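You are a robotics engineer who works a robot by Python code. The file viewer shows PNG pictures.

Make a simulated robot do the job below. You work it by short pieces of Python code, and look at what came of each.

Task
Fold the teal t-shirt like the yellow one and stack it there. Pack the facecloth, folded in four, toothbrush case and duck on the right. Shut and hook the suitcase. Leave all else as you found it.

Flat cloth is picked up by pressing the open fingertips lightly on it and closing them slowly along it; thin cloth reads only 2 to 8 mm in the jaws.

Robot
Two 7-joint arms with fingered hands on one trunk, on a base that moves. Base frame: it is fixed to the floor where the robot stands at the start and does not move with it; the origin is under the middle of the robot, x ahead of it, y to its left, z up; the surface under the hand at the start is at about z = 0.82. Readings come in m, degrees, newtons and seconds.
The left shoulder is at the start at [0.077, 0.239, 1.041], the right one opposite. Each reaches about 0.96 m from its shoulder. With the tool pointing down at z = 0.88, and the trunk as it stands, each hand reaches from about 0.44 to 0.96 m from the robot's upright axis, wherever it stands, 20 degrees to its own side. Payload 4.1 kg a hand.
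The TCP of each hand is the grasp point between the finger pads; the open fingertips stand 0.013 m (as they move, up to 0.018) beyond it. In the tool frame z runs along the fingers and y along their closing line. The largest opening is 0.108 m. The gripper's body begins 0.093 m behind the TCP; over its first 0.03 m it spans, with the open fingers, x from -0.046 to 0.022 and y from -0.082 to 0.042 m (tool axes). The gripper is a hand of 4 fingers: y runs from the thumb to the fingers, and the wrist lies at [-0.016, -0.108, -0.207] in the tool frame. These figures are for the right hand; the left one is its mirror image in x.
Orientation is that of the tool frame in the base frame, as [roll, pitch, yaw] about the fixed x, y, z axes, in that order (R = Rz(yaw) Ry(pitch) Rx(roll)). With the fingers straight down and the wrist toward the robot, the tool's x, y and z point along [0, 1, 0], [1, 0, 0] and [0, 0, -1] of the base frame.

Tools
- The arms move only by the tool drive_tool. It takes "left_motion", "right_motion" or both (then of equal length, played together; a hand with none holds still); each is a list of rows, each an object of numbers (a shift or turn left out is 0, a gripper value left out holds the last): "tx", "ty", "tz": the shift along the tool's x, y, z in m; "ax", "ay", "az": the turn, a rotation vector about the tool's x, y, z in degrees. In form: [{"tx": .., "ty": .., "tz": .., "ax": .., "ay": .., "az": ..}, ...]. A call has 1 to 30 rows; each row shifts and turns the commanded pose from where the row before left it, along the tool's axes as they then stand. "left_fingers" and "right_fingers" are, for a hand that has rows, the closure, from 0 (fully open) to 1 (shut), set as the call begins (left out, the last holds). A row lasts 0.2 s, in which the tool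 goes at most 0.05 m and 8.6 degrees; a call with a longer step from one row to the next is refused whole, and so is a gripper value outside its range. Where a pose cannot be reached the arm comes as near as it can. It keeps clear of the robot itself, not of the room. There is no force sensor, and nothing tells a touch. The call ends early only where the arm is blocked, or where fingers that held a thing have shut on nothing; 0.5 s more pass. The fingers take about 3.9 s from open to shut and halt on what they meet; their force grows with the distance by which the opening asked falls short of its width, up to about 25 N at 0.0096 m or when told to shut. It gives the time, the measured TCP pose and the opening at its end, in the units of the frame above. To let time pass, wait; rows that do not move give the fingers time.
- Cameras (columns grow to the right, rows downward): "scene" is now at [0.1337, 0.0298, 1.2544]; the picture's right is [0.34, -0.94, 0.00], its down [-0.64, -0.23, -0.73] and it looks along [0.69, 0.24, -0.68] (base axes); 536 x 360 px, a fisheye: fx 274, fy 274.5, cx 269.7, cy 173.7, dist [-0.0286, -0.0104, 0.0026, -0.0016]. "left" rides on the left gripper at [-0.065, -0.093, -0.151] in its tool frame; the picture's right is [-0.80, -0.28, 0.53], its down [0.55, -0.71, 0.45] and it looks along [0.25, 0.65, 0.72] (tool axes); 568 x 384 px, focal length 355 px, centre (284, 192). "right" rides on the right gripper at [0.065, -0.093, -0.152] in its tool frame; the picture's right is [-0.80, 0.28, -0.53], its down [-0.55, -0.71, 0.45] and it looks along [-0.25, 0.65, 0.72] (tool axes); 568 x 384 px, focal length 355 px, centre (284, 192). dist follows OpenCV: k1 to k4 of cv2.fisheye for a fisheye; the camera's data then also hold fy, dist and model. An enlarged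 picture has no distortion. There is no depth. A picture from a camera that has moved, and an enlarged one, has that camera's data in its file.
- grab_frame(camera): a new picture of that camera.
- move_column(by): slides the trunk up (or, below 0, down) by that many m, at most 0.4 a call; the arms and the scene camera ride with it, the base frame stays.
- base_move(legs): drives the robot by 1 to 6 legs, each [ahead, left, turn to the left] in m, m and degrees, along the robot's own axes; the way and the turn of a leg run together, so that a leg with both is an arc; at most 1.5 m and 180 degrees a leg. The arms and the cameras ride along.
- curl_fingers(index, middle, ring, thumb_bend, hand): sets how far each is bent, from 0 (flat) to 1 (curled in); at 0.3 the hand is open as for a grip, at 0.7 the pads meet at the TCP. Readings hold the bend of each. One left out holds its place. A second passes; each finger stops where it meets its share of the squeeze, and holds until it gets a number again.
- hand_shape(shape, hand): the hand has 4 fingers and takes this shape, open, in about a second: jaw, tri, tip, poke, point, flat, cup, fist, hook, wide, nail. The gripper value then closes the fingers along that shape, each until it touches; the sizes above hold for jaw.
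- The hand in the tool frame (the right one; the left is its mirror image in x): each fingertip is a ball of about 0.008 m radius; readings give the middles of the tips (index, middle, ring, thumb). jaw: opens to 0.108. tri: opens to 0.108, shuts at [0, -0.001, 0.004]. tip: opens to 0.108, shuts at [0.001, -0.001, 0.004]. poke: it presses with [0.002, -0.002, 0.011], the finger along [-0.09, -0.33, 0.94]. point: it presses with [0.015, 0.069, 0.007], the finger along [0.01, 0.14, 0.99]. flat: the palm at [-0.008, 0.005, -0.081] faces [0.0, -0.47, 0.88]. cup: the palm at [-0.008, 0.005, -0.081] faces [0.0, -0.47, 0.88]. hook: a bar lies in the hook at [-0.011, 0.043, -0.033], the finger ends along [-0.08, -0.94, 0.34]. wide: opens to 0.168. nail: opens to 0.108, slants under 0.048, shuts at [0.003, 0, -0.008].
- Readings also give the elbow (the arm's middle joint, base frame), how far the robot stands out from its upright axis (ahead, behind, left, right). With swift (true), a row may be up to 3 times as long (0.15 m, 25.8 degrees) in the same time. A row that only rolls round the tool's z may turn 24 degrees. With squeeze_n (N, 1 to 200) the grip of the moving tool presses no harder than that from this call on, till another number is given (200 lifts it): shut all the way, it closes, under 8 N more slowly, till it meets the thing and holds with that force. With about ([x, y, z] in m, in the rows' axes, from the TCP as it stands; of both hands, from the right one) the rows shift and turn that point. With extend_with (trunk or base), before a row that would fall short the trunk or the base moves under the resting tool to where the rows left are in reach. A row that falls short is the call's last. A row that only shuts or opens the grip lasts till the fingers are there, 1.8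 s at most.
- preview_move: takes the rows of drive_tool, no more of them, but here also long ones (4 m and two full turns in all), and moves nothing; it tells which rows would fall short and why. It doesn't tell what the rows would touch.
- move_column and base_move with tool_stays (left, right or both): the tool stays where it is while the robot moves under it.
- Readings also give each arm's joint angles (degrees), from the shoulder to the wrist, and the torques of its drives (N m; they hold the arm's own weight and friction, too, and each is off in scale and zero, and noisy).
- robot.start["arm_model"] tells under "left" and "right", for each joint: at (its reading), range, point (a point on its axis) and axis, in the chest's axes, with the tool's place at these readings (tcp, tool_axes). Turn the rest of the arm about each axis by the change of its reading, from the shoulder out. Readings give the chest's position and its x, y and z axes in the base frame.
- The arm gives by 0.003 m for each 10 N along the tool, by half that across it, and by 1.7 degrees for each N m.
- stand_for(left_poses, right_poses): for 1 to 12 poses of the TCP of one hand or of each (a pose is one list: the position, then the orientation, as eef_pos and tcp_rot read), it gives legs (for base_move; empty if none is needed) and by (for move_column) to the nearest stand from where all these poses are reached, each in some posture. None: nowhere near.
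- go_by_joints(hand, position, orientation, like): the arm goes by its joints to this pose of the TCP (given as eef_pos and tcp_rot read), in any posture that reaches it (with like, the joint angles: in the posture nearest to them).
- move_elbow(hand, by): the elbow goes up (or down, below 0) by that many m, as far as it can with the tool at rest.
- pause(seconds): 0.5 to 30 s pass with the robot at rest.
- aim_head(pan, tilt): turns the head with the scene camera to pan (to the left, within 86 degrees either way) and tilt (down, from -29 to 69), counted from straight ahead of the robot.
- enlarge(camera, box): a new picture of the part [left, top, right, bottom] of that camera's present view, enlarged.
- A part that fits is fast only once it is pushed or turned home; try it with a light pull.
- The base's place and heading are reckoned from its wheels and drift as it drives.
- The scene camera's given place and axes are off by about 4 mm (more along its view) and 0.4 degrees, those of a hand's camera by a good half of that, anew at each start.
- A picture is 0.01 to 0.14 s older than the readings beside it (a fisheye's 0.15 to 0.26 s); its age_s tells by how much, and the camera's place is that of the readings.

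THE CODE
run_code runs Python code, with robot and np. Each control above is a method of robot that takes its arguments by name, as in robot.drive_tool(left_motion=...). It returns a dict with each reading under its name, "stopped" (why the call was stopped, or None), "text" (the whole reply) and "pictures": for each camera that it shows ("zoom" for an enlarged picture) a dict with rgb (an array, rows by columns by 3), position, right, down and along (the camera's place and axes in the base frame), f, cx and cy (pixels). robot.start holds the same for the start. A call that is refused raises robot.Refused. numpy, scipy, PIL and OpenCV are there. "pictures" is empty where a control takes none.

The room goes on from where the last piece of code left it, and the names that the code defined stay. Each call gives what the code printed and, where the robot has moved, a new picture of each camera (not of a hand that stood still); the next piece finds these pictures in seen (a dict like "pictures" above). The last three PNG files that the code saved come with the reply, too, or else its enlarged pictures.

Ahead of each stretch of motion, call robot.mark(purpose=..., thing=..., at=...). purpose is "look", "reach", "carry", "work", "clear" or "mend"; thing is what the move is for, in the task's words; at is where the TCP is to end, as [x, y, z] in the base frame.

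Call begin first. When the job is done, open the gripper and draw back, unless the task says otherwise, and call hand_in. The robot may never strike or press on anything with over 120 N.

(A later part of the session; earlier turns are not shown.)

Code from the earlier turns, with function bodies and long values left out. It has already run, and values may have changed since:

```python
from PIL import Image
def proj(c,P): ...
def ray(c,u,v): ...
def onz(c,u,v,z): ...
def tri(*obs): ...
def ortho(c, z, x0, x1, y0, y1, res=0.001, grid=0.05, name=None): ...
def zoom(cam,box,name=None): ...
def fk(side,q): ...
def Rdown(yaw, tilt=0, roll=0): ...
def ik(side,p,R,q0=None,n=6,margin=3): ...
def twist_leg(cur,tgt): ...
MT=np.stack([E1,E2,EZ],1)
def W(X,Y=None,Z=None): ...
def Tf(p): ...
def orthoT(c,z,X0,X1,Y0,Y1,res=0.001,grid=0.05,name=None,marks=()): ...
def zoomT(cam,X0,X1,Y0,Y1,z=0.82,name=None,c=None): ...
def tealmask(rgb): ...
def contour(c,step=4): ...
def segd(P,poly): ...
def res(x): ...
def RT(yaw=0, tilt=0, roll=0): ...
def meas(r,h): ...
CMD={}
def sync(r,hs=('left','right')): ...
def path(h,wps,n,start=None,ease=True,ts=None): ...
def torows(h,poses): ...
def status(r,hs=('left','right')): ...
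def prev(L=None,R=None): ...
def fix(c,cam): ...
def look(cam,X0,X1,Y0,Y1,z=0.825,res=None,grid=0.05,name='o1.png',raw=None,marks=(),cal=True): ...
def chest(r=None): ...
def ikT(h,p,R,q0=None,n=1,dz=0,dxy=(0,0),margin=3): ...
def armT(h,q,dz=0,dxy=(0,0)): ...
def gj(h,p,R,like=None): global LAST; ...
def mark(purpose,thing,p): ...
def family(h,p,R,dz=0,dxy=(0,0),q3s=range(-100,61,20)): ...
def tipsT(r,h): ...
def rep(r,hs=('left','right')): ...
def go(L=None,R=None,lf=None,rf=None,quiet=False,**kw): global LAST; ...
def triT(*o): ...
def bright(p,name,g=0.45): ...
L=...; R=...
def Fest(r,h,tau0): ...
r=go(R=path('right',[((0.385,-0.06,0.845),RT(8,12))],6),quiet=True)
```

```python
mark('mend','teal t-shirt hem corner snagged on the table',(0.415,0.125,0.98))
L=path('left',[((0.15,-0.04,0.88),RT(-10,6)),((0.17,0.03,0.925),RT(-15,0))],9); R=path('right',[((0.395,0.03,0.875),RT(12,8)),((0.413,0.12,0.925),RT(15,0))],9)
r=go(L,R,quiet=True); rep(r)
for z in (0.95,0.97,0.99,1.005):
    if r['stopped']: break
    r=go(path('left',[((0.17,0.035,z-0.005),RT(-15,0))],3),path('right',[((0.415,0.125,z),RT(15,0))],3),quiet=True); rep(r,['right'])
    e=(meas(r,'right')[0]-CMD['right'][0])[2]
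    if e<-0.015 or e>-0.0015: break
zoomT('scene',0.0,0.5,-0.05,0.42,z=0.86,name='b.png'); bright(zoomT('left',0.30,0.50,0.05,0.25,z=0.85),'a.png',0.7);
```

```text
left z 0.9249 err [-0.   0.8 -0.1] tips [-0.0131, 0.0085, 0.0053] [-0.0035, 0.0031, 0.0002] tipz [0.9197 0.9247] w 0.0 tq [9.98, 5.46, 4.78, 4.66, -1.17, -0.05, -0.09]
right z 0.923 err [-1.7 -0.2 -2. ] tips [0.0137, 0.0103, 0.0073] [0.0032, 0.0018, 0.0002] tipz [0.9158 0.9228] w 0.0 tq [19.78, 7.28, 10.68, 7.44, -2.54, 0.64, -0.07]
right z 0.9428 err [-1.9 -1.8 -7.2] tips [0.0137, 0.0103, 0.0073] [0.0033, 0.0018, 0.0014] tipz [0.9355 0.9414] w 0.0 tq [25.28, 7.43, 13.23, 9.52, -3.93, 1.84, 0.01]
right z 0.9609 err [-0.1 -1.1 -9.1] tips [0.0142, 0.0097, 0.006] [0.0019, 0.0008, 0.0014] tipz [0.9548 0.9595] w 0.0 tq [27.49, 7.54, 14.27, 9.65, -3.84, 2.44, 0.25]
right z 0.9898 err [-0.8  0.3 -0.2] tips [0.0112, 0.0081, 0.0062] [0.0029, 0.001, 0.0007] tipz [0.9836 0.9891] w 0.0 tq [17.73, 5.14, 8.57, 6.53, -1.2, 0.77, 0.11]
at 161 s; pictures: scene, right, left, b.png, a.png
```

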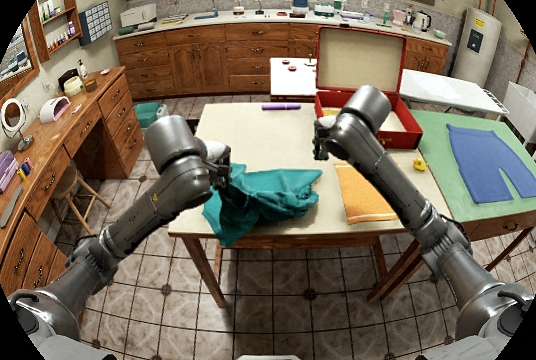

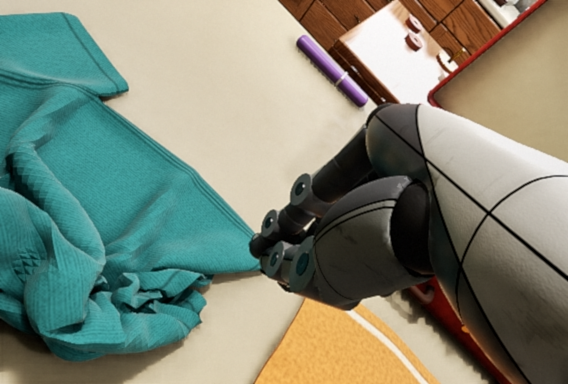

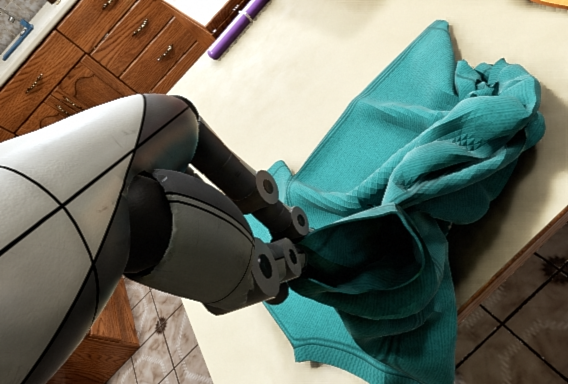

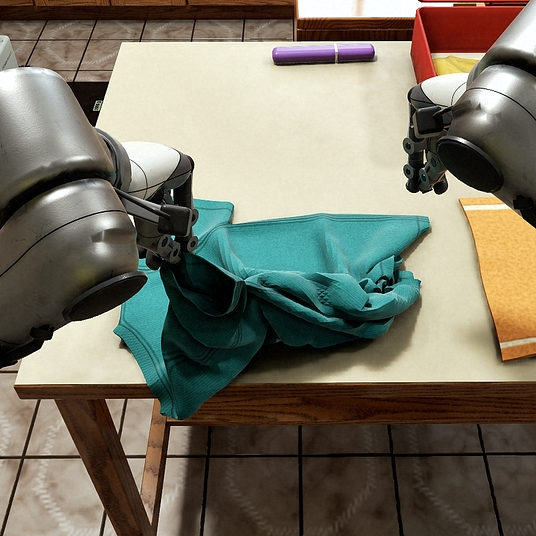

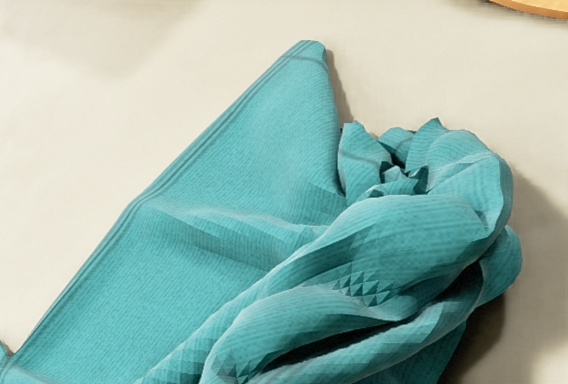

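```python
Zr=bright(zoom('right',[40,210,260,370]),'a.png',0.7)
Zs=fix(bright(zoomT('scene',0.30,0.46,0.04,0.22,z=0.835),'b.png',0.8),'scene')
Zl=bright(zoom('left',[420,30,560,170]),'c.png',0.8)
```

```text
at 161 s; pictures: a.png, b.png, c.png
```

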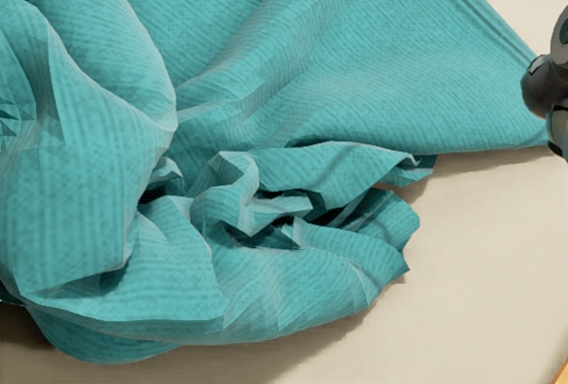

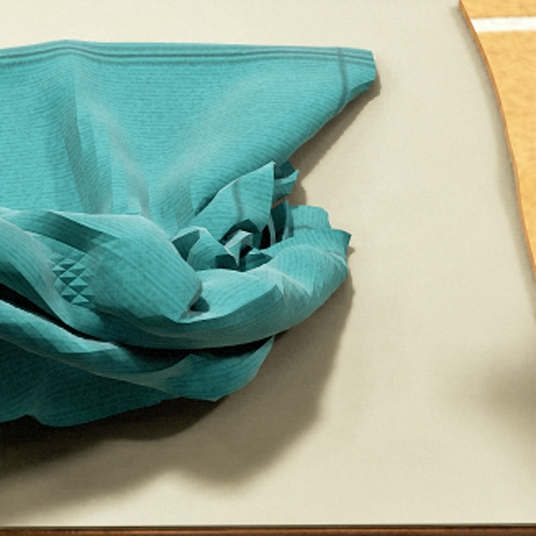

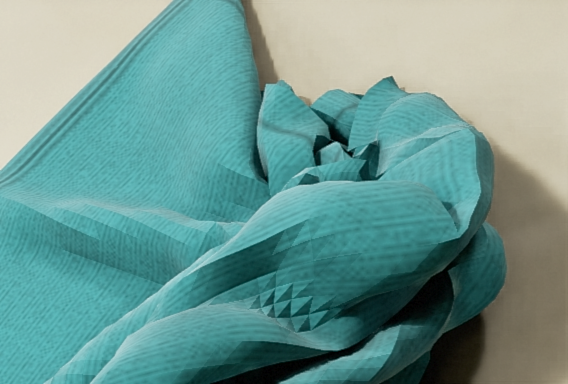

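```python
mark('mend','teal t-shirt hem corner snagged on the table',(0.105,0.085,0.985))
L=path('left',[((0.105,0.085,0.985),RT(-25,0))],8); R=path('right',[((0.44,0.10,0.94),RT(30,3))],8)
r=go(L,R,rf=0.5,quiet=True); rep(r)
Zr=bright(zoomT('right',0.30,0.46,0.06,0.22,z=0.835),'a.png',0.7)
zoomT('scene',0.0,0.5,-0.05,0.42,z=0.86,name='b.png')
Zl=bright(zoomT('left',0.33,0.47,0.08,0.2,z=0.83),'c.png',0.8)
```

```text
left z 0.9848 err [-0.3 -0.5 -0.2] tips [-0.0131, 0.0085, 0.0053] [-0.0035, 0.0031, 0.0002] tipz [0.9794 0.9846] w 0.0 tq [12.63, 8.47, 5.71, 3.36, -1.2, 0.47, -0.02]
right z 0.9396 err [-0.2 -0.2 -0.4] tips [0.0086, 0.0349, 0.0049] [-0.0033, -0.0352, 0.0032] tipz [0.9365 0.9346] w 0.0545 tq [16.58, 7.54, 8.33, 5.77, -1.1, 0.95, 0.05]
at 164 s; pictures: scene, right, left, a.png, b.png, c.png
```

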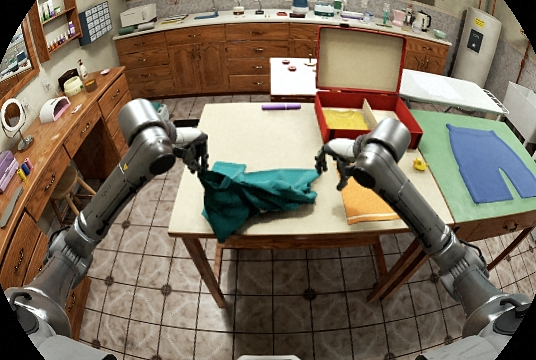

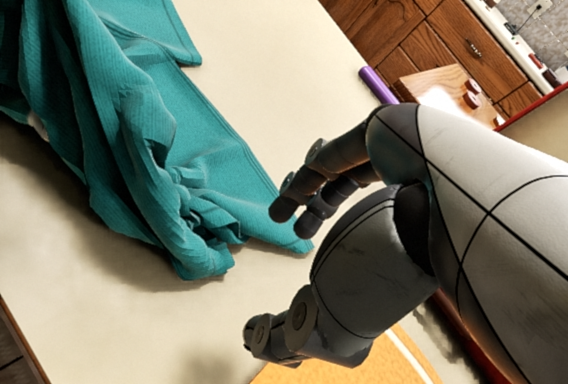

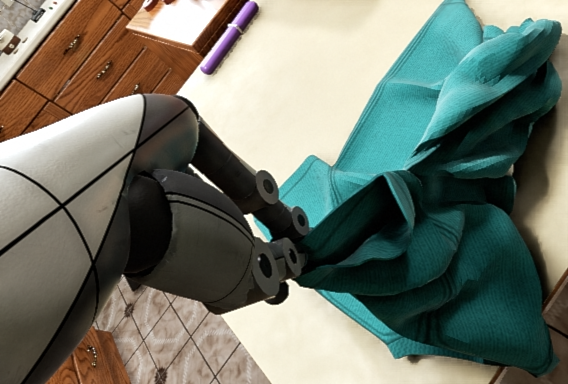

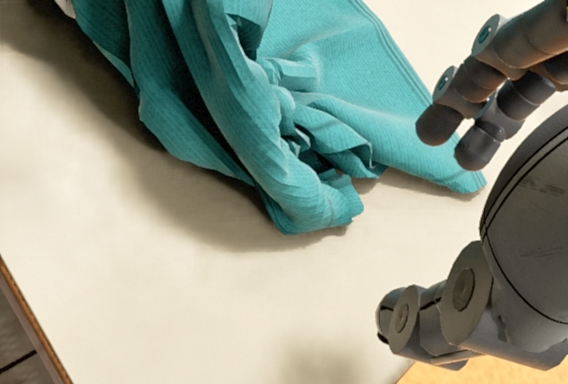

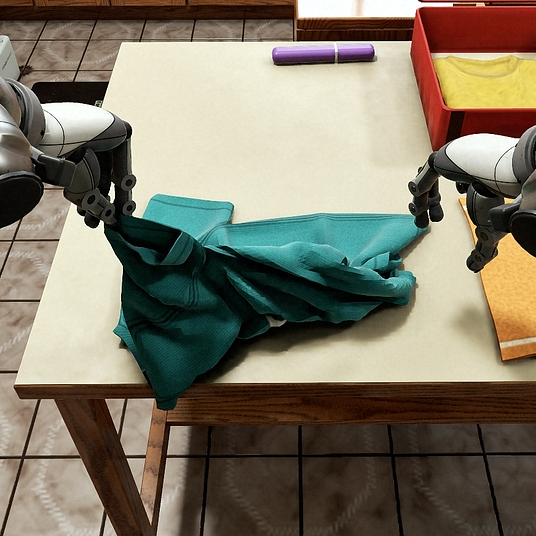

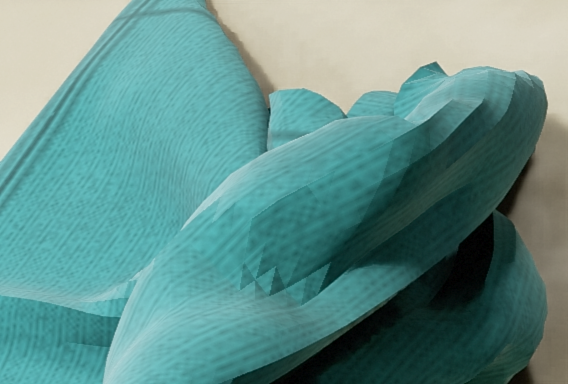

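```python
mark('mend','teal t-shirt hem corner snagged on the table',(0.06,0.085,1.02))
r=go(L=path('left',[((0.065,0.083,1.015),RT(-30,0))],5),quiet=True); rep(r,['left'])
Zr=bright(zoomT('right',0.30,0.46,0.06,0.22,z=0.835),'a.png',0.7)
zoomT('scene',0.0,0.5,-0.05,0.42,z=0.86,name='b.png')
Zl=bright(zoomT('left',0.33,0.47,0.08,0.2,z=0.83),'c.png',0.8)
```

```text
left z 1.0126 err [ 3.3  0.1 -2.4] tips [-0.0131, 0.0085, 0.0053] [-0.0035, 0.0031, 0.0002] tipz [1.0073 1.0124] w 0.0 tq [13.57, 15.25, 8.47, 2.36, -2.08, -0.42, -0.33]
at 165 s; pictures: scene, left, a.png, b.png, c.png
```

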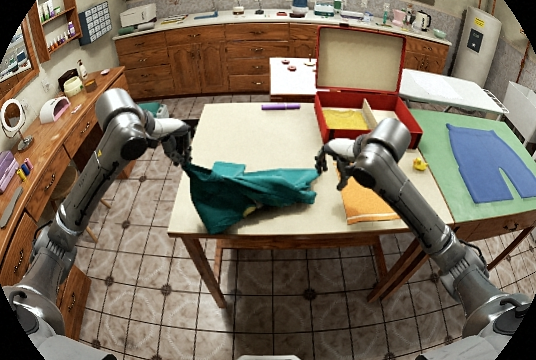

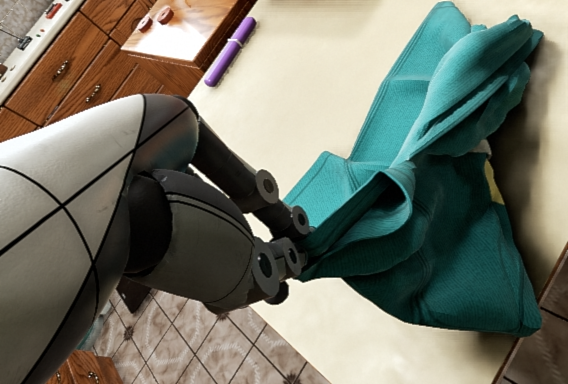

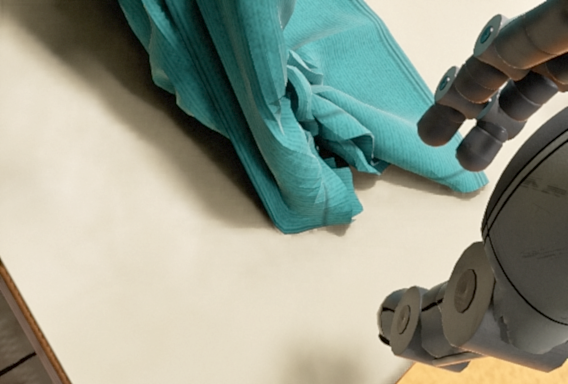

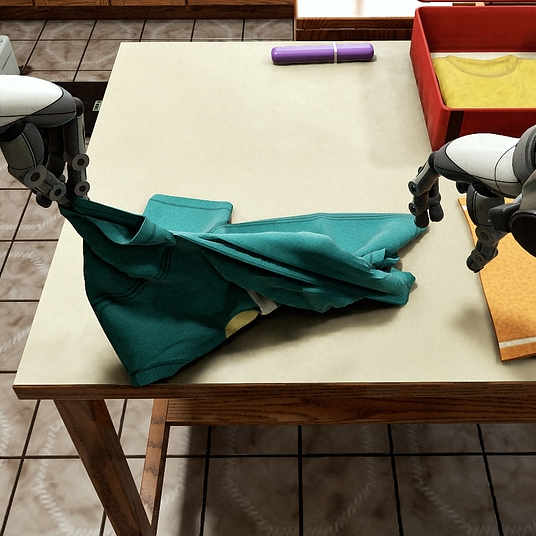

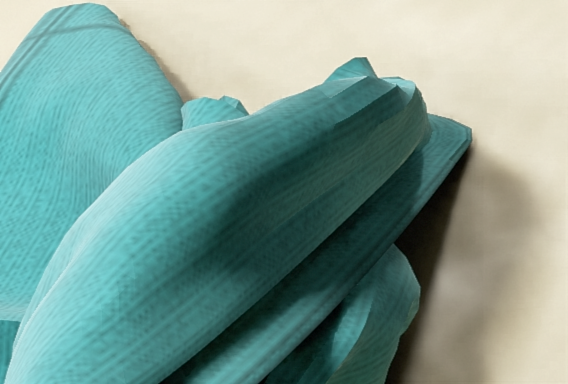

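```python
Zr=zoom('right',[150,170,270,290]); bright(Zr,'a.png',0.7)
print([Tf(onz(Zr,u,v,0.822)).round(3).tolist() for u,v in [(100,100)]])
im=orthoT(Zr,0.822,0.34,0.46,0.08,0.22,res=0.0002,grid=0.01); Image.fromarray(im).save('o1.png')
Zs=fix(zoomT('scene',0.33,0.45,0.07,0.2,z=0.83),'scene'); bright(Zs,'b.png',0.8)
```

```text
[[0.342, 0.122, 0.822]]
at 165 s; pictures: a.png, o1.png, b.png
```

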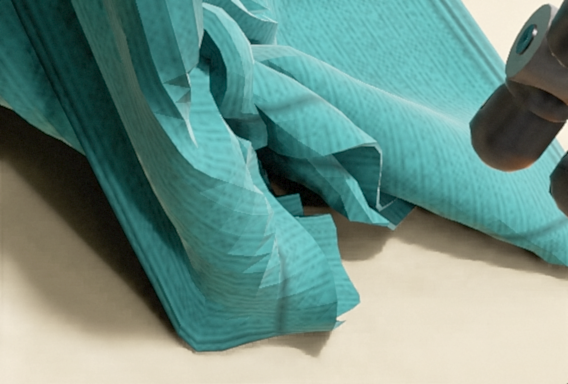

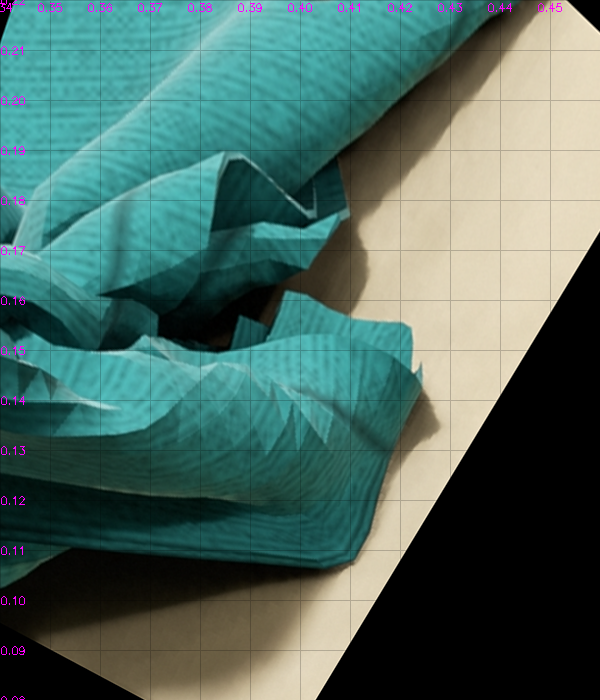

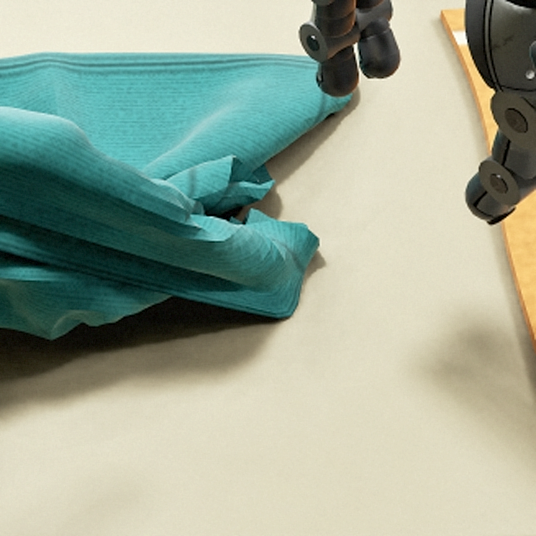

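```python
mark('mend','teal t-shirt hem corner snagged on the table',(0.381,0.122,0.839))
RR=RT(8,2)
r=go(R=path('right',[((0.383,0.122,0.885),RR),((0.382,0.123,0.839),RR)],9),rf=0.42,quiet=True); rep(r)
bright(zoom('right',[170,150,400,370]),'a.png',0.7)
R=path('right',[((0.382,0.123,0.840),RR)],12,ease=False); R+=[R[-1]]*2
r=go(R=R,rf=1.0,quiet=True); rep(r); print(r['right_fingertips'])
bright(zoom('right',[170,150,400,370]),'b.png',0.7);
```

```text
left z 1.0125 err [ 2.6  0.1 -2.5] tips [-0.0133, 0.0094, 0.0059] [-0.0035, 0.0031, 0.0002] tipz [1.0066 1.0123] w 0.0 tq [12.87, 15.08, 8.65, 2.23, -2.2, -0.46, -0.3]
right z 0.8384 err [-0.7  0.5 -0.6] tips [0.0093, 0.0389, 0.0043] [-0.0039, -0.0387, 0.0023] tipz [0.8355 0.8348] w 0.0616 tq [14.89, 3.33, 7.31, 7.67, -1.4, 0.8, 0.06]
left z 1.0125 err [ 3.2  0.2 -2.5] tips [-0.0133, 0.0094, 0.0059] [-0.0035, 0.0031, 0.0002] tipz [1.0066 1.0123] w 0.0 tq [13.17, 15.49, 8.69, 2.55, -2.19, -0.5, -0.31]
right z 0.8394 err [ 1.1 -0.6 -0.6] tips [0.0092, 0.0009, 0.004] [0.0001, -0.0146, 0.0043] tipz [0.8354 0.8346] w 0.0 tq [17.26, 0.35, 6.87, 8.83, -1.35, 1.7, 0.32]
[[0.0092, 0.0009, 0.004], [-0.0095, -0.0013, 0.0031], [-0.0268, -0.0033, -0.0708], [0.0001, -0.0146, 0.0043]]
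at 174 s; pictures: scene, right, a.png, b.png
```

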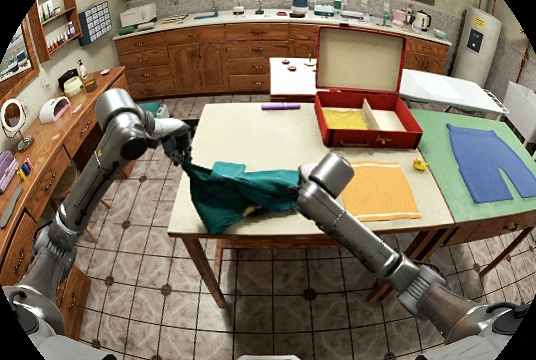

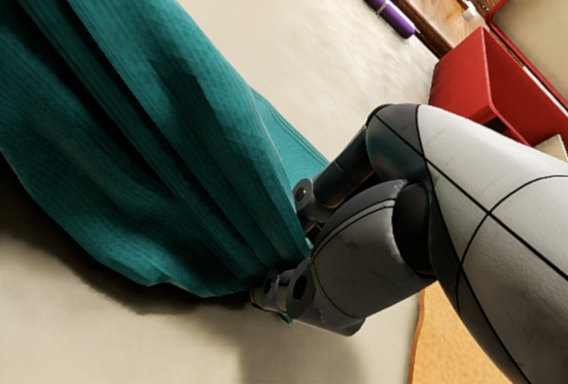

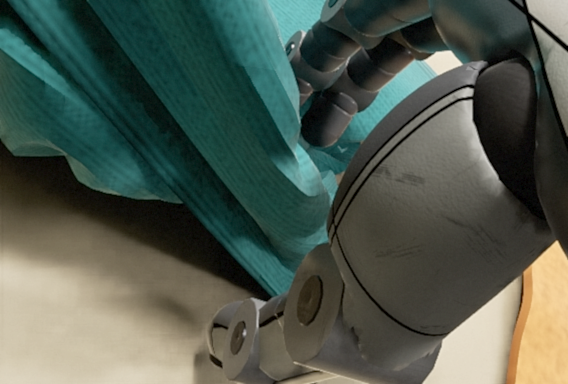

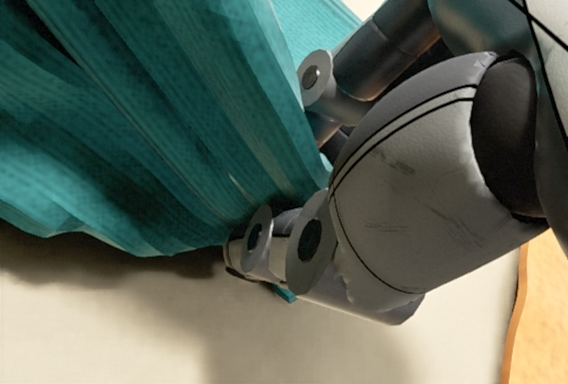

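```python
mark('mend','teal t-shirt hem corner snagged on the table',(0.395,-0.06,0.843))
RR=RT(8,8)
r=go(path('left',[((0.115,0.055,0.97),RT(-25,0))],8),path('right',[((0.39,0.06,0.843),RR)],8),quiet=True); rep(r,['right'])
for Y in (0.01,-0.03,-0.06):
    e=(meas(r,'right')[0]-CMD['right'][0])[1]
    if r['stopped'] or e>0.019 or e<0.002: break
    r=go(path('left',[((0.125,max(Y,-0.02),0.94),RT(-22,0))],6),path('right',[((0.395,Y,0.843),RR)],6),quiet=True); rep(r,['right'])
PS=look('scene',0.2,0.52,-0.08,0.28,z=0.826,res=0.0005,grid=0.02,name='o1.png')
```

```text
right z 0.8414 err [ 5.8 10.6 -1.6] tips [0.0115, 0.0117, 0.0074] [0.0025, -0.0024, 0.0015] tipz [0.8358 0.8395] w 0.0 tq [4.74, -6.95, -4.28, 14.89, 4.0, -0.24, 0.54]
right z 0.8423 err [ 2.3 11.4 -0.7] tips [0.015, 0.0153, 0.0062] [0.0031, 0.0032, -0.0002] tipz [0.8385 0.843 ] w 0.0 tq [-0.74, -3.06, -4.79, 14.0, 3.26, -1.96, -0.1]
right z 0.8414 err [ 2.5 14.4 -1.6] tips [0.0161, 0.0175, 0.0082] [0.0039, 0.0068, -0.0026] tipz [0.8359 0.845 ] w 0.0 tq [-7.14, -1.15, -7.92, 14.52, 4.5, -3.17, -0.12]
right z 0.8416 err [ 1.6 15.1 -1.4] tips [0.0168, 0.0185, 0.0085] [0.0039, 0.0068, -0.0026] tipz [0.836  0.8452] w 0.0 tq [-8.4, -0.96, -8.06, 14.38, 4.3, -3.36, -0.24]
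at 182 s; pictures: scene, right, left, o1.png
```

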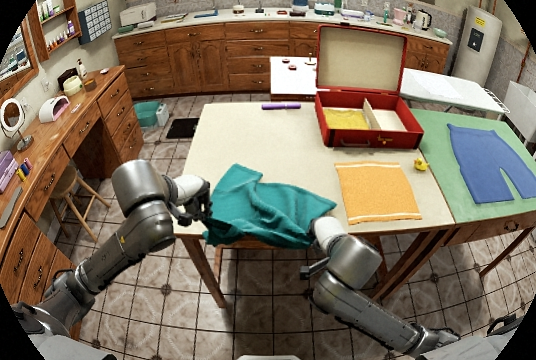

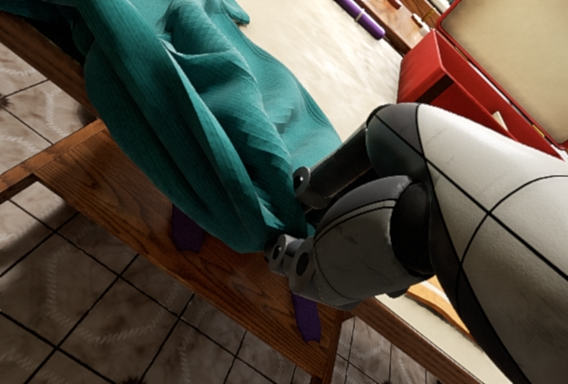

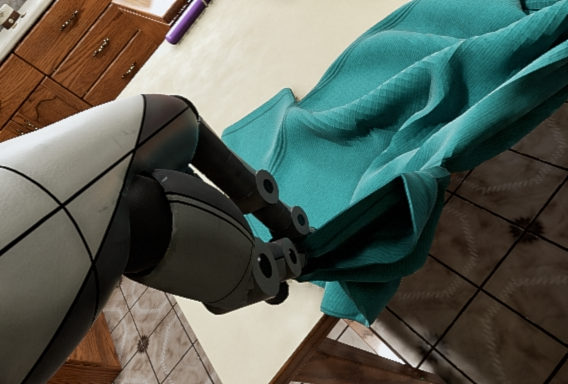

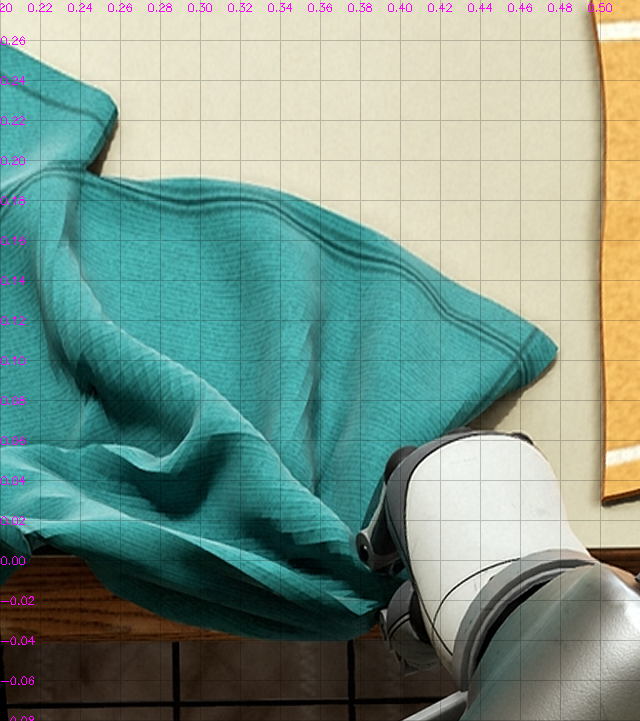

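```python
mark('mend','teal t-shirt hem corner snagged on the table',(0.395,-0.12,0.843))
for Y in (-0.08,-0.10,-0.12,-0.14):
    r=go(R=path('right',[((0.397,Y,0.843),RT(8,4))],4),quiet=True); rep(r,['right'])
    e=(meas(r,'right')[0]-CMD['right'][0])[1]
    if r['stopped'] or e>0.019 or e<0.003: break
status(r)
zoomT('scene',0.0,0.52,-0.15,0.35,z=0.83,name='b.png');
```

```text
right z 0.8433 err [ 0.4 15.1  0.3] tips [0.0168, 0.0195, 0.0074] [0.004, 0.0076, -0.0031] tipz [0.8377 0.8471] w 0.0 tq [-9.47, 0.11, -8.19, 13.17, 4.72, -4.5, -0.43]
right z 0.8437 err [-2.   8.7  0.7] tips [0.0173, 0.0179, 0.0078] [0.004, 0.0076, -0.0031] tipz [0.8375 0.8474] w 0.0 tq [-6.0, 2.84, -3.24, 10.86, 2.33, -3.23, -0.38]
right z 0.8444 err [-4.  -0.1  1.4] tips [0.0152, 0.0126, 0.0068] [0.0035, 0.0019, -0.001] tipz [0.8386 0.8455] w 0.0 tq [3.27, 3.23, 5.36, 7.05, -1.5, -0.79, -0.23]
t 186.3 stopped None chest 1.24
  left T [ 0.1235 -0.0251  0.9401] err [-1.5 -5.1  0.1] rot [ 0.1 -0.2  0.4] w 0.0 elbow [-0.16 -0.29  0.96] q [22.3, 35.7, -34.7, 139.9, 26.3, -96.5, 39.2]
  right T [ 0.393  -0.1201  0.8444] err [-4.  -0.1  1.4] rot [-0.2  0.2  0.3] w 0.0 elbow [ 0.66 -0.43  0.88] q [0.5, 25.2, -51.9, 139.3, -15.4, -91.6, 47.2]
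at 187 s; pictures: scene, right, left, b.png
```

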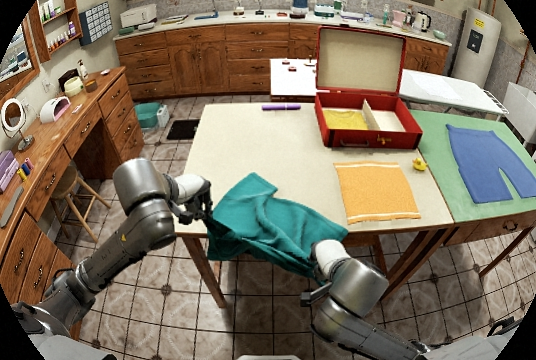

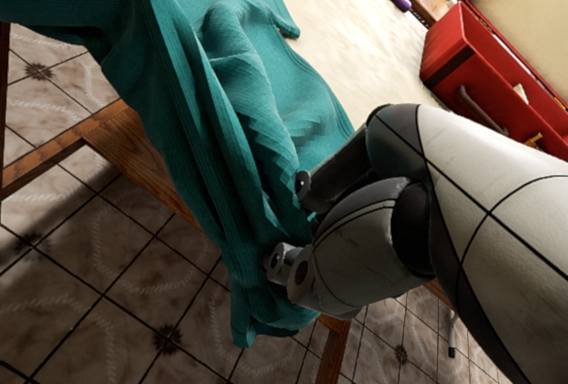

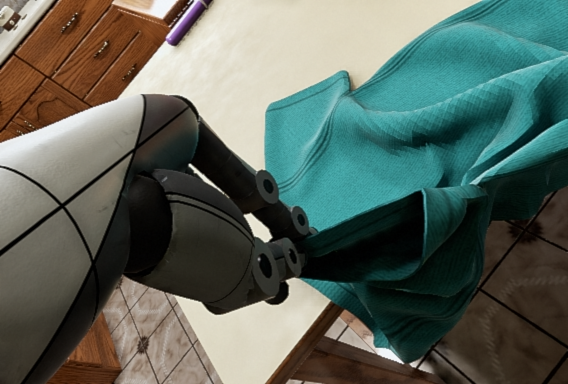

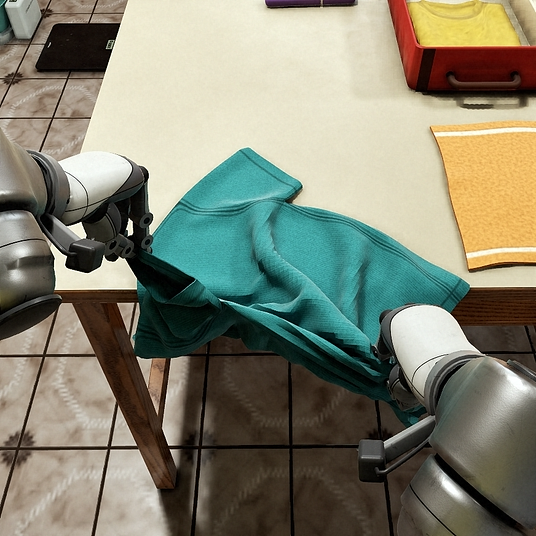

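```python
mark('mend','teal t-shirt, back onto the table',(0.385,0.17,0.86))
L=path('left',[((0.11,0.03,1.0),RT(-22,8))],10); R=path('right',[((0.385,-0.07,0.90),RT(12,0)),((0.375,0.01,0.96),RT(15,5))],10)
p=prev(L,R)
if 'every row' in p['text']:
    r=go(L,R,quiet=True); rep(r)
    r=robot.base_move(legs=[[0.16,0,0]]); LAST=r; sync(r); print(r['stopped'],Tf(r['robot x, y, heading'][:2]+[0])); status(r)
    zoomT('scene',0.0,0.52,-0.05,0.45,z=0.86,name='b.png');
```

```text
every row is in reach
left fingertips at the last pose, as now bent (base frame): [[0.597, -0.066, 0.995], [0.568, -0.072, 0.999], [0.557, -0.056, 1.0], [0.585, -0.068, 1.0]]
right fingertips at the last pose, as now bent (base frame): [[0.827, -0.1, 0.954], [0.853, -0.104, 0.953], [0.872, -0.116, 1.03], [0.84, -0.109, 0.961]]
left z 0.9995 err [-0.2 -1.2 -0.5] tips [-0.0132, 0.0087, 0.007] [-0.0032, 0.0025, 0.0] tipz [0.9937 0.9998] w 0.0 tq [10.25, 7.4, 4.97, 3.51, -0.95, 0.54, 0.02]
right z 0.9592 err [-1.1  0.3 -0.8] tips [0.0143, 0.0121, 0.007] [0.0035, 0.0019, -0.001] tipz [0.9533 0.9604] w 0.0 tq [12.79, 2.65, 6.31, 6.31, -1.3, 0.6, 0.14]
None [ 0.27844698 -0.36471961  0.        ]
t 192.3 stopped None chest 1.24
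  left T [0.1087 0.1863 1.    ] err [0. 0. 0.] rot [0. 0. 0.] w 0.0 elbow [-0.17 -0.1   0.98] q [27.1, 37.4, -28.0, 138.0, 29.6, -92.6, 37.0]
  right T [0.3733 0.1671 0.9598] err [0. 0. 0.] rot [0. 0. 0.] w 0.0 elbow [ 0.62 -0.1   0.92] q [25.1, 20.9, -36.3, 134.7, 9.8, -103.7, 39.6]
at 192 s; pictures: scene, right, left, b.png
```

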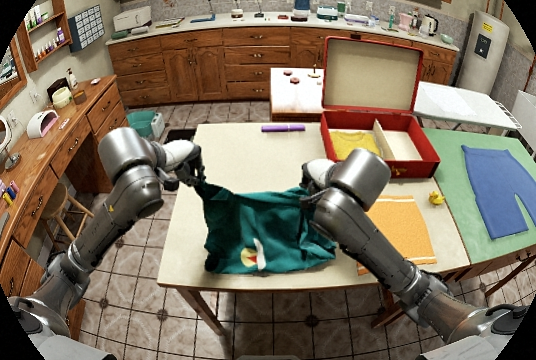

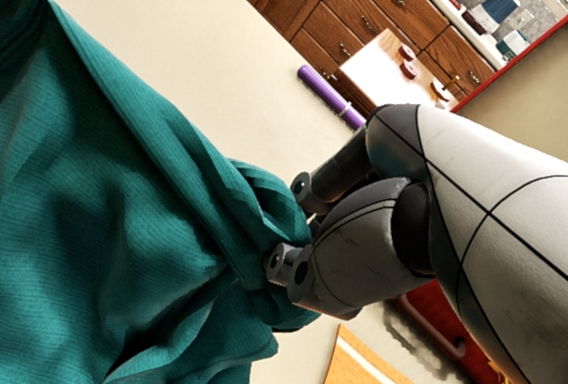

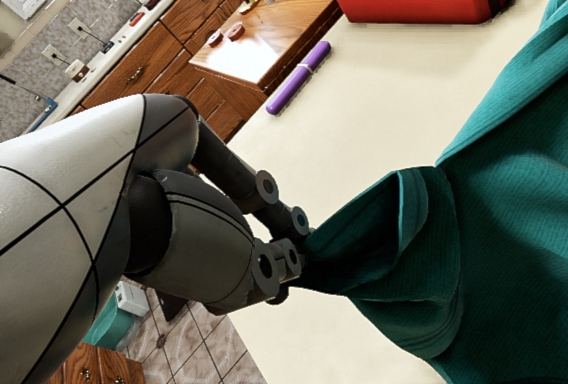

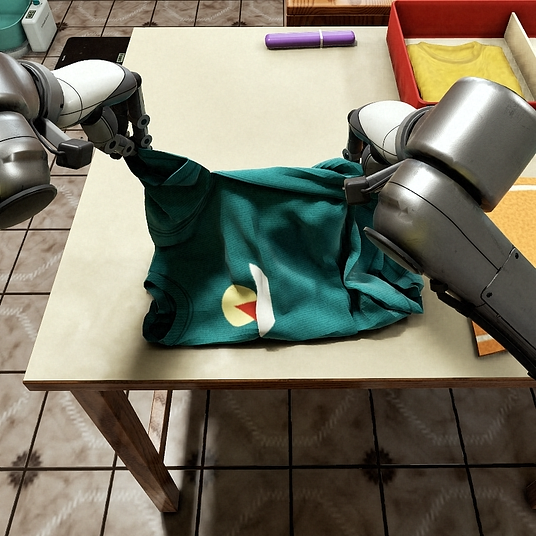

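```python
mark('mend','teal t-shirt hem corner',(0.385,0.27,0.86))
L=path('left',[((0.11,0.27,0.95),RT(-22,5))],8); R=path('right',[((0.38,0.27,0.862),RT(20,0))],8)
r=go(L,R,quiet=True); rep(r)
R=[R[-1]]*5+path('right',[((0.385,0.265,0.92),RT(22,0)),((0.43,0.24,0.97),RT(35,0))],9)
r=go(R=R,rf=0.45,quiet=True); rep(r,['right'])
zoomT('scene',0.0,0.52,-0.02,0.45,z=0.84,name='b.png'); bright(zoomT('right',0.28,0.48,0.12,0.36,z=0.835),'a.png',0.7);
```

```text
left z 0.9498 err [-0.1  0.7 -0.2] tips [-0.0132, 0.0087, 0.007] [-0.003, 0.0035, 0.0002] tipz [0.9435 0.9499] w 0.0 tq [11.98, 8.7, 5.85, 4.31, -1.35, 0.53, -0.03]
right z 0.8622 err [0.  0.8 0.2] tips [0.0143, 0.0121, 0.007] [0.0035, 0.0019, -0.001] tipz [0.8552 0.8632] w 0.0 tq [14.88, 4.73, 7.13, 7.09, -1.58, 0.55, -0.01]
right z 0.9696 err [ 0.2  0.3 -0.4] tips [0.0086, 0.0382, 0.004] [-0.0035, -0.0383, 0.0022] tipz [0.9655 0.9675] w 0.0597 tq [17.11, 6.38, 7.86, 4.74, -1.0, 0.88, 0.15]
at 199 s; pictures: scene, right, left, b.png, a.png
```

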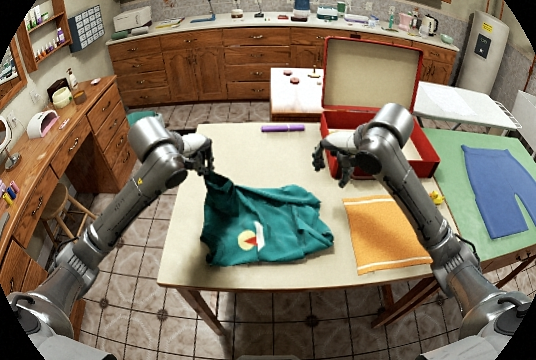

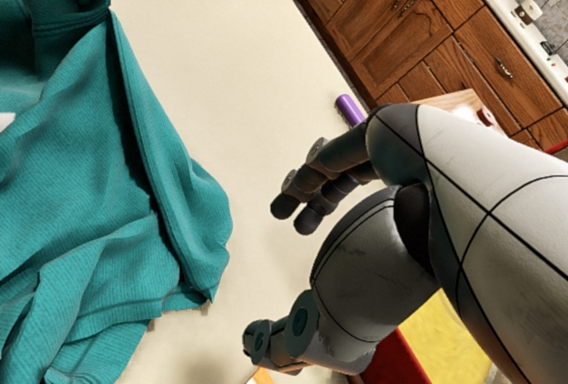

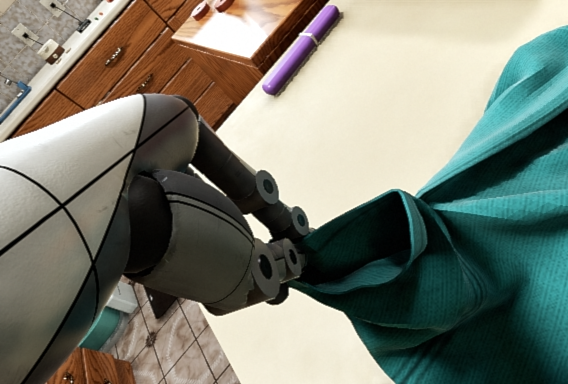

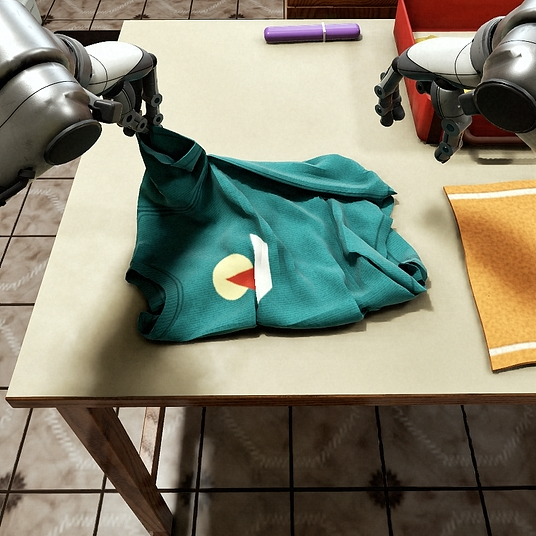

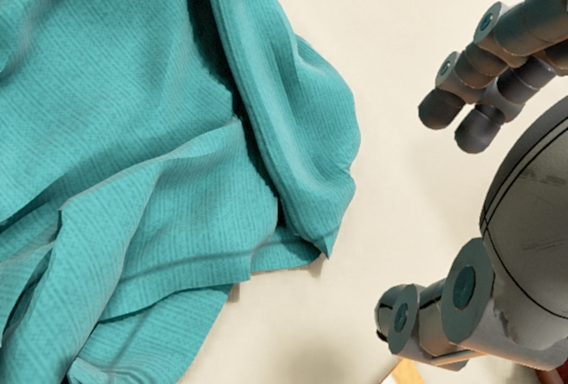

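```python
Zr=bright(zoom('right',[130,170,260,320]),'a.png',0.7)
Zs=fix(bright(zoomT('scene',0.33,0.44,0.2,0.32,z=0.84),'b.png',0.8),'scene')
```

```text
at 199 s; pictures: a.png, b.png
```

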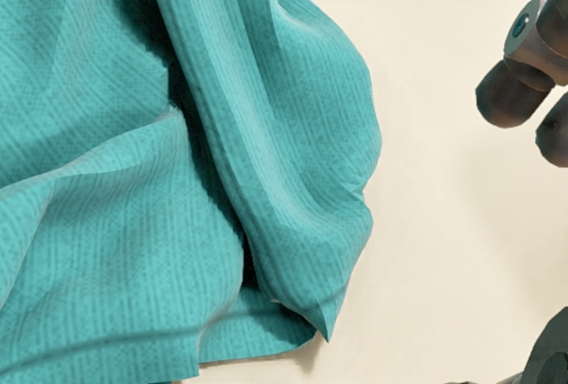

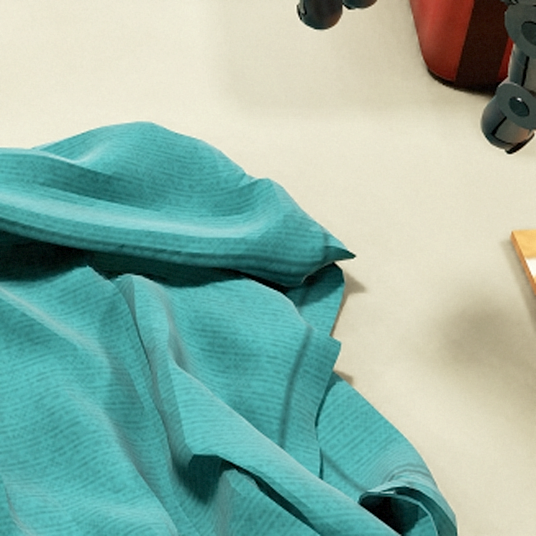

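```python
print(triT((Zr,328,342),(Zs,355,256)),triT((Zr,268,295),(Zs,297,284)),triT((Zr,372,222),(Zs,268,180)),triT((Zr,198,375),(Zs,340,343)),triT((Zr,180,112),(Zs,128,276)))
orthoT(Zr,0.842,0.32,0.44,0.18,0.32,res=0.0002,grid=0.01,name='o1.png');orthoT(Zs,0.842,0.32,0.44,0.18,0.32,res=0.0002,grid=0.01,name='o2.png');
```

```text
(array([0.43  , 0.2602, 0.8371]), [0.0005, 0.0005]) (array([0.4072, 0.2525, 0.8294]), [0.0003, 0.0003]) (array([0.4003, 0.2957, 0.8386]), [0.0022, 0.0022]) (array([0.4193, 0.2199, 0.8354]), [0.0005, 0.0005]) (array([0.3406, 0.2496, 0.8375]), [0.0002, 0.0002])
at 199 s; pictures: o1.png, o2.png
```

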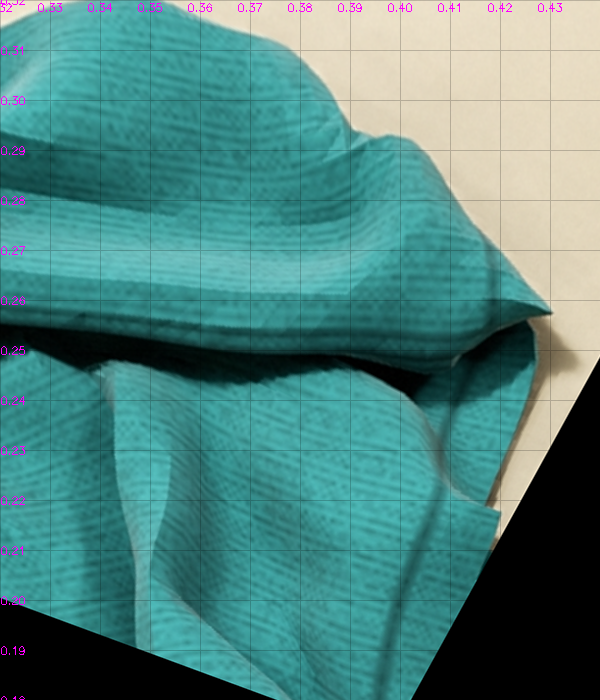

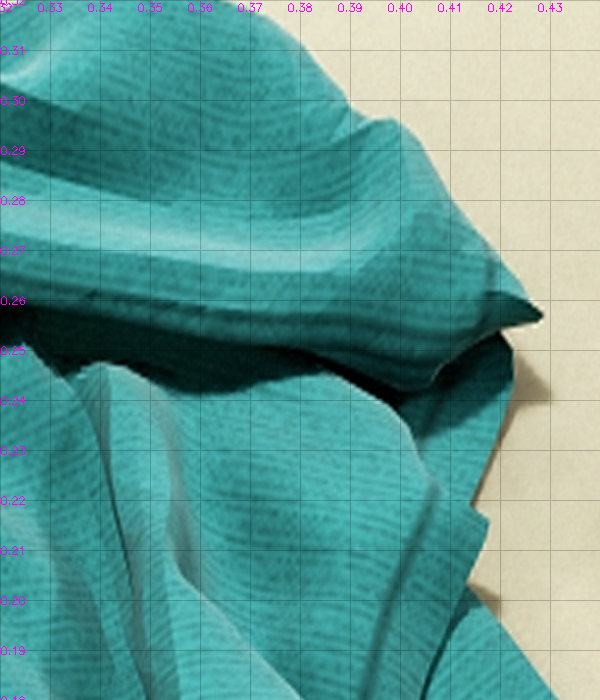

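```python
mark('mend','teal t-shirt hem corner',(0.388,0.259,0.841))
RR=RT(8,0)
r=go(R=path('right',[((0.39,0.271,0.885),RR),((0.388,0.272,0.841),RR)],9),rf=0.7,quiet=True); rep(r,['right'])
R=path('right',[((0.388,0.260,0.841),RR)],6,ease=False); R+=[R[-1]]*2
r=go(R=R,rf=1.0,quiet=True); rep(r,['right']); print(r['right_fingertips'])
mark('mend','teal t-shirt, spread it again',(0.42,0.27,0.96))
r=go(path('left',[((0.11,0.28,1.04),RT(-20,12))],9),path('right',[((0.40,0.265,0.89),RR),((0.415,0.28,0.96),RT(15,12))],9),quiet=True); rep(r)
zoomT('scene',0.0,0.52,-0.02,0.45,z=0.88,name='b.png'); bright(zoom('right',[120,150,400,384]),'a.png',0.7);
```

```text
right z 0.8413 err [0.3 0.5 0.3] tips [0.0095, 0.0236, 0.0038] [-0.0017, -0.0243, 0.0034] tipz [0.8375 0.8379] w 0.0313 tq [16.39, 2.74, 6.56, 7.01, -1.35, 0.75, -0.01]
right z 0.8413 err [-0.   0.7  0.3] tips [0.0102, 0.0035, 0.0058] [0.0005, -0.0083, 0.004] tipz [0.8355 0.8373] w 0.0 tq [16.27, 1.77, 6.44, 7.19, -1.37, 0.68, 0.03]
[[0.0102, 0.0035, 0.0058], [-0.0091, 0.003, 0.0049], [-0.0271, -0.0065, -0.0599], [0.0005, -0.0083, 0.004]]
left z 1.0398 err [ 0.8  0.2 -0.2] tips [-0.0132, 0.0087, 0.007] [-0.0032, 0.0018, -0.0002] tipz [1.0347 1.0404] w 0.0 tq [12.95, 8.38, 5.39, 3.26, -1.05, 0.72, -0.04]
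right z 0.9601 err [0.1 0.1 0.1] tips [0.011, 0.0028, 0.0053] [0.0022, -0.0052, 0.004] tipz [0.9555 0.9551] w 0.0 tq [15.4, 5.38, 7.46, 6.38, -1.41, 1.01, 0.1]
at 207 s; pictures: scene, right, left, b.png, a.png
```

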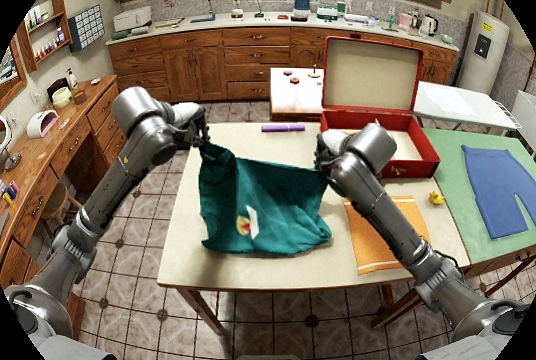

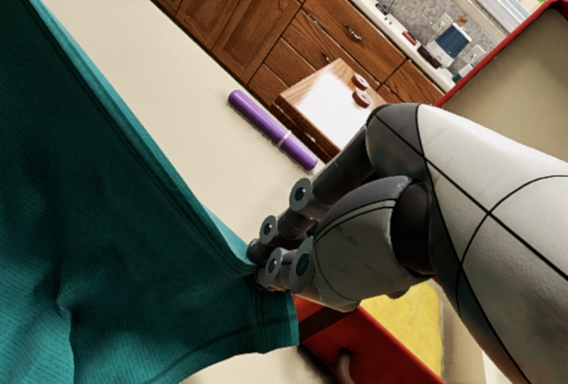

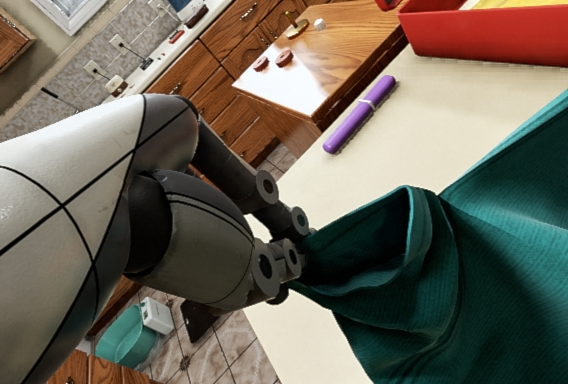

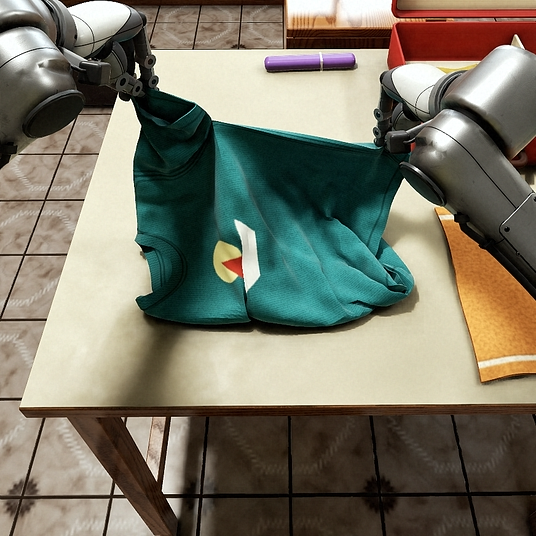

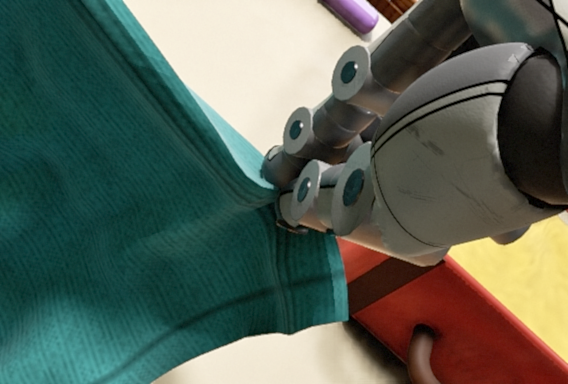

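```python
mark('mend','teal t-shirt, spread it again',(0.395,0.53,1.255))
L=path('left',[((0.10,0.34,1.2),RT(-15,35)),((0.09,0.53,1.345),RT(-8,55))],16)
R=path('right',[((0.405,0.34,1.115),RT(14,35)),((0.395,0.53,1.258),RT(8,55))],16)
p=prev(L,R)
if 'every row' in p['text']:
    r=go(L,R)
    r=robot.pause(seconds=1.0)
    zoom('scene',[150,0,400,220],'a.png')
```

```text
every row is in reach
left fingertips at the last pose, as now bent (base frame): [[0.621, 0.439, 1.349], [0.594, 0.429, 1.338], [0.579, 0.439, 1.345], [0.609, 0.433, 1.347]]
right fingertips at the last pose, as now bent (base frame): [[0.899, 0.411, 1.258], [0.919, 0.411, 1.258], [0.94, 0.346, 1.295], [0.908, 0.406, 1.252]]
t 210.6 stopped None chest 1.24
  left T [0.0897 0.5308 1.3444] err [-0.3  0.8 -0.6] rot [ 0.  -0.1  0.1] w 0.0 elbow [-0.06  0.08  1.14] q [64.7, 27.2, -18.2, 82.9, 8.5, -48.9, 32.9]
  right T [0.3948 0.5309 1.258 ] err [-0.2  0.9  0. ] rot [0.3 0.2 0.1] w 0.0 elbow [0.56 0.07 1.08] q [57.7, 18.8, -19.8, 82.8, -5.8, -45.7, 38.5]
at 212 s; pictures: scene, right, left, a.png
```

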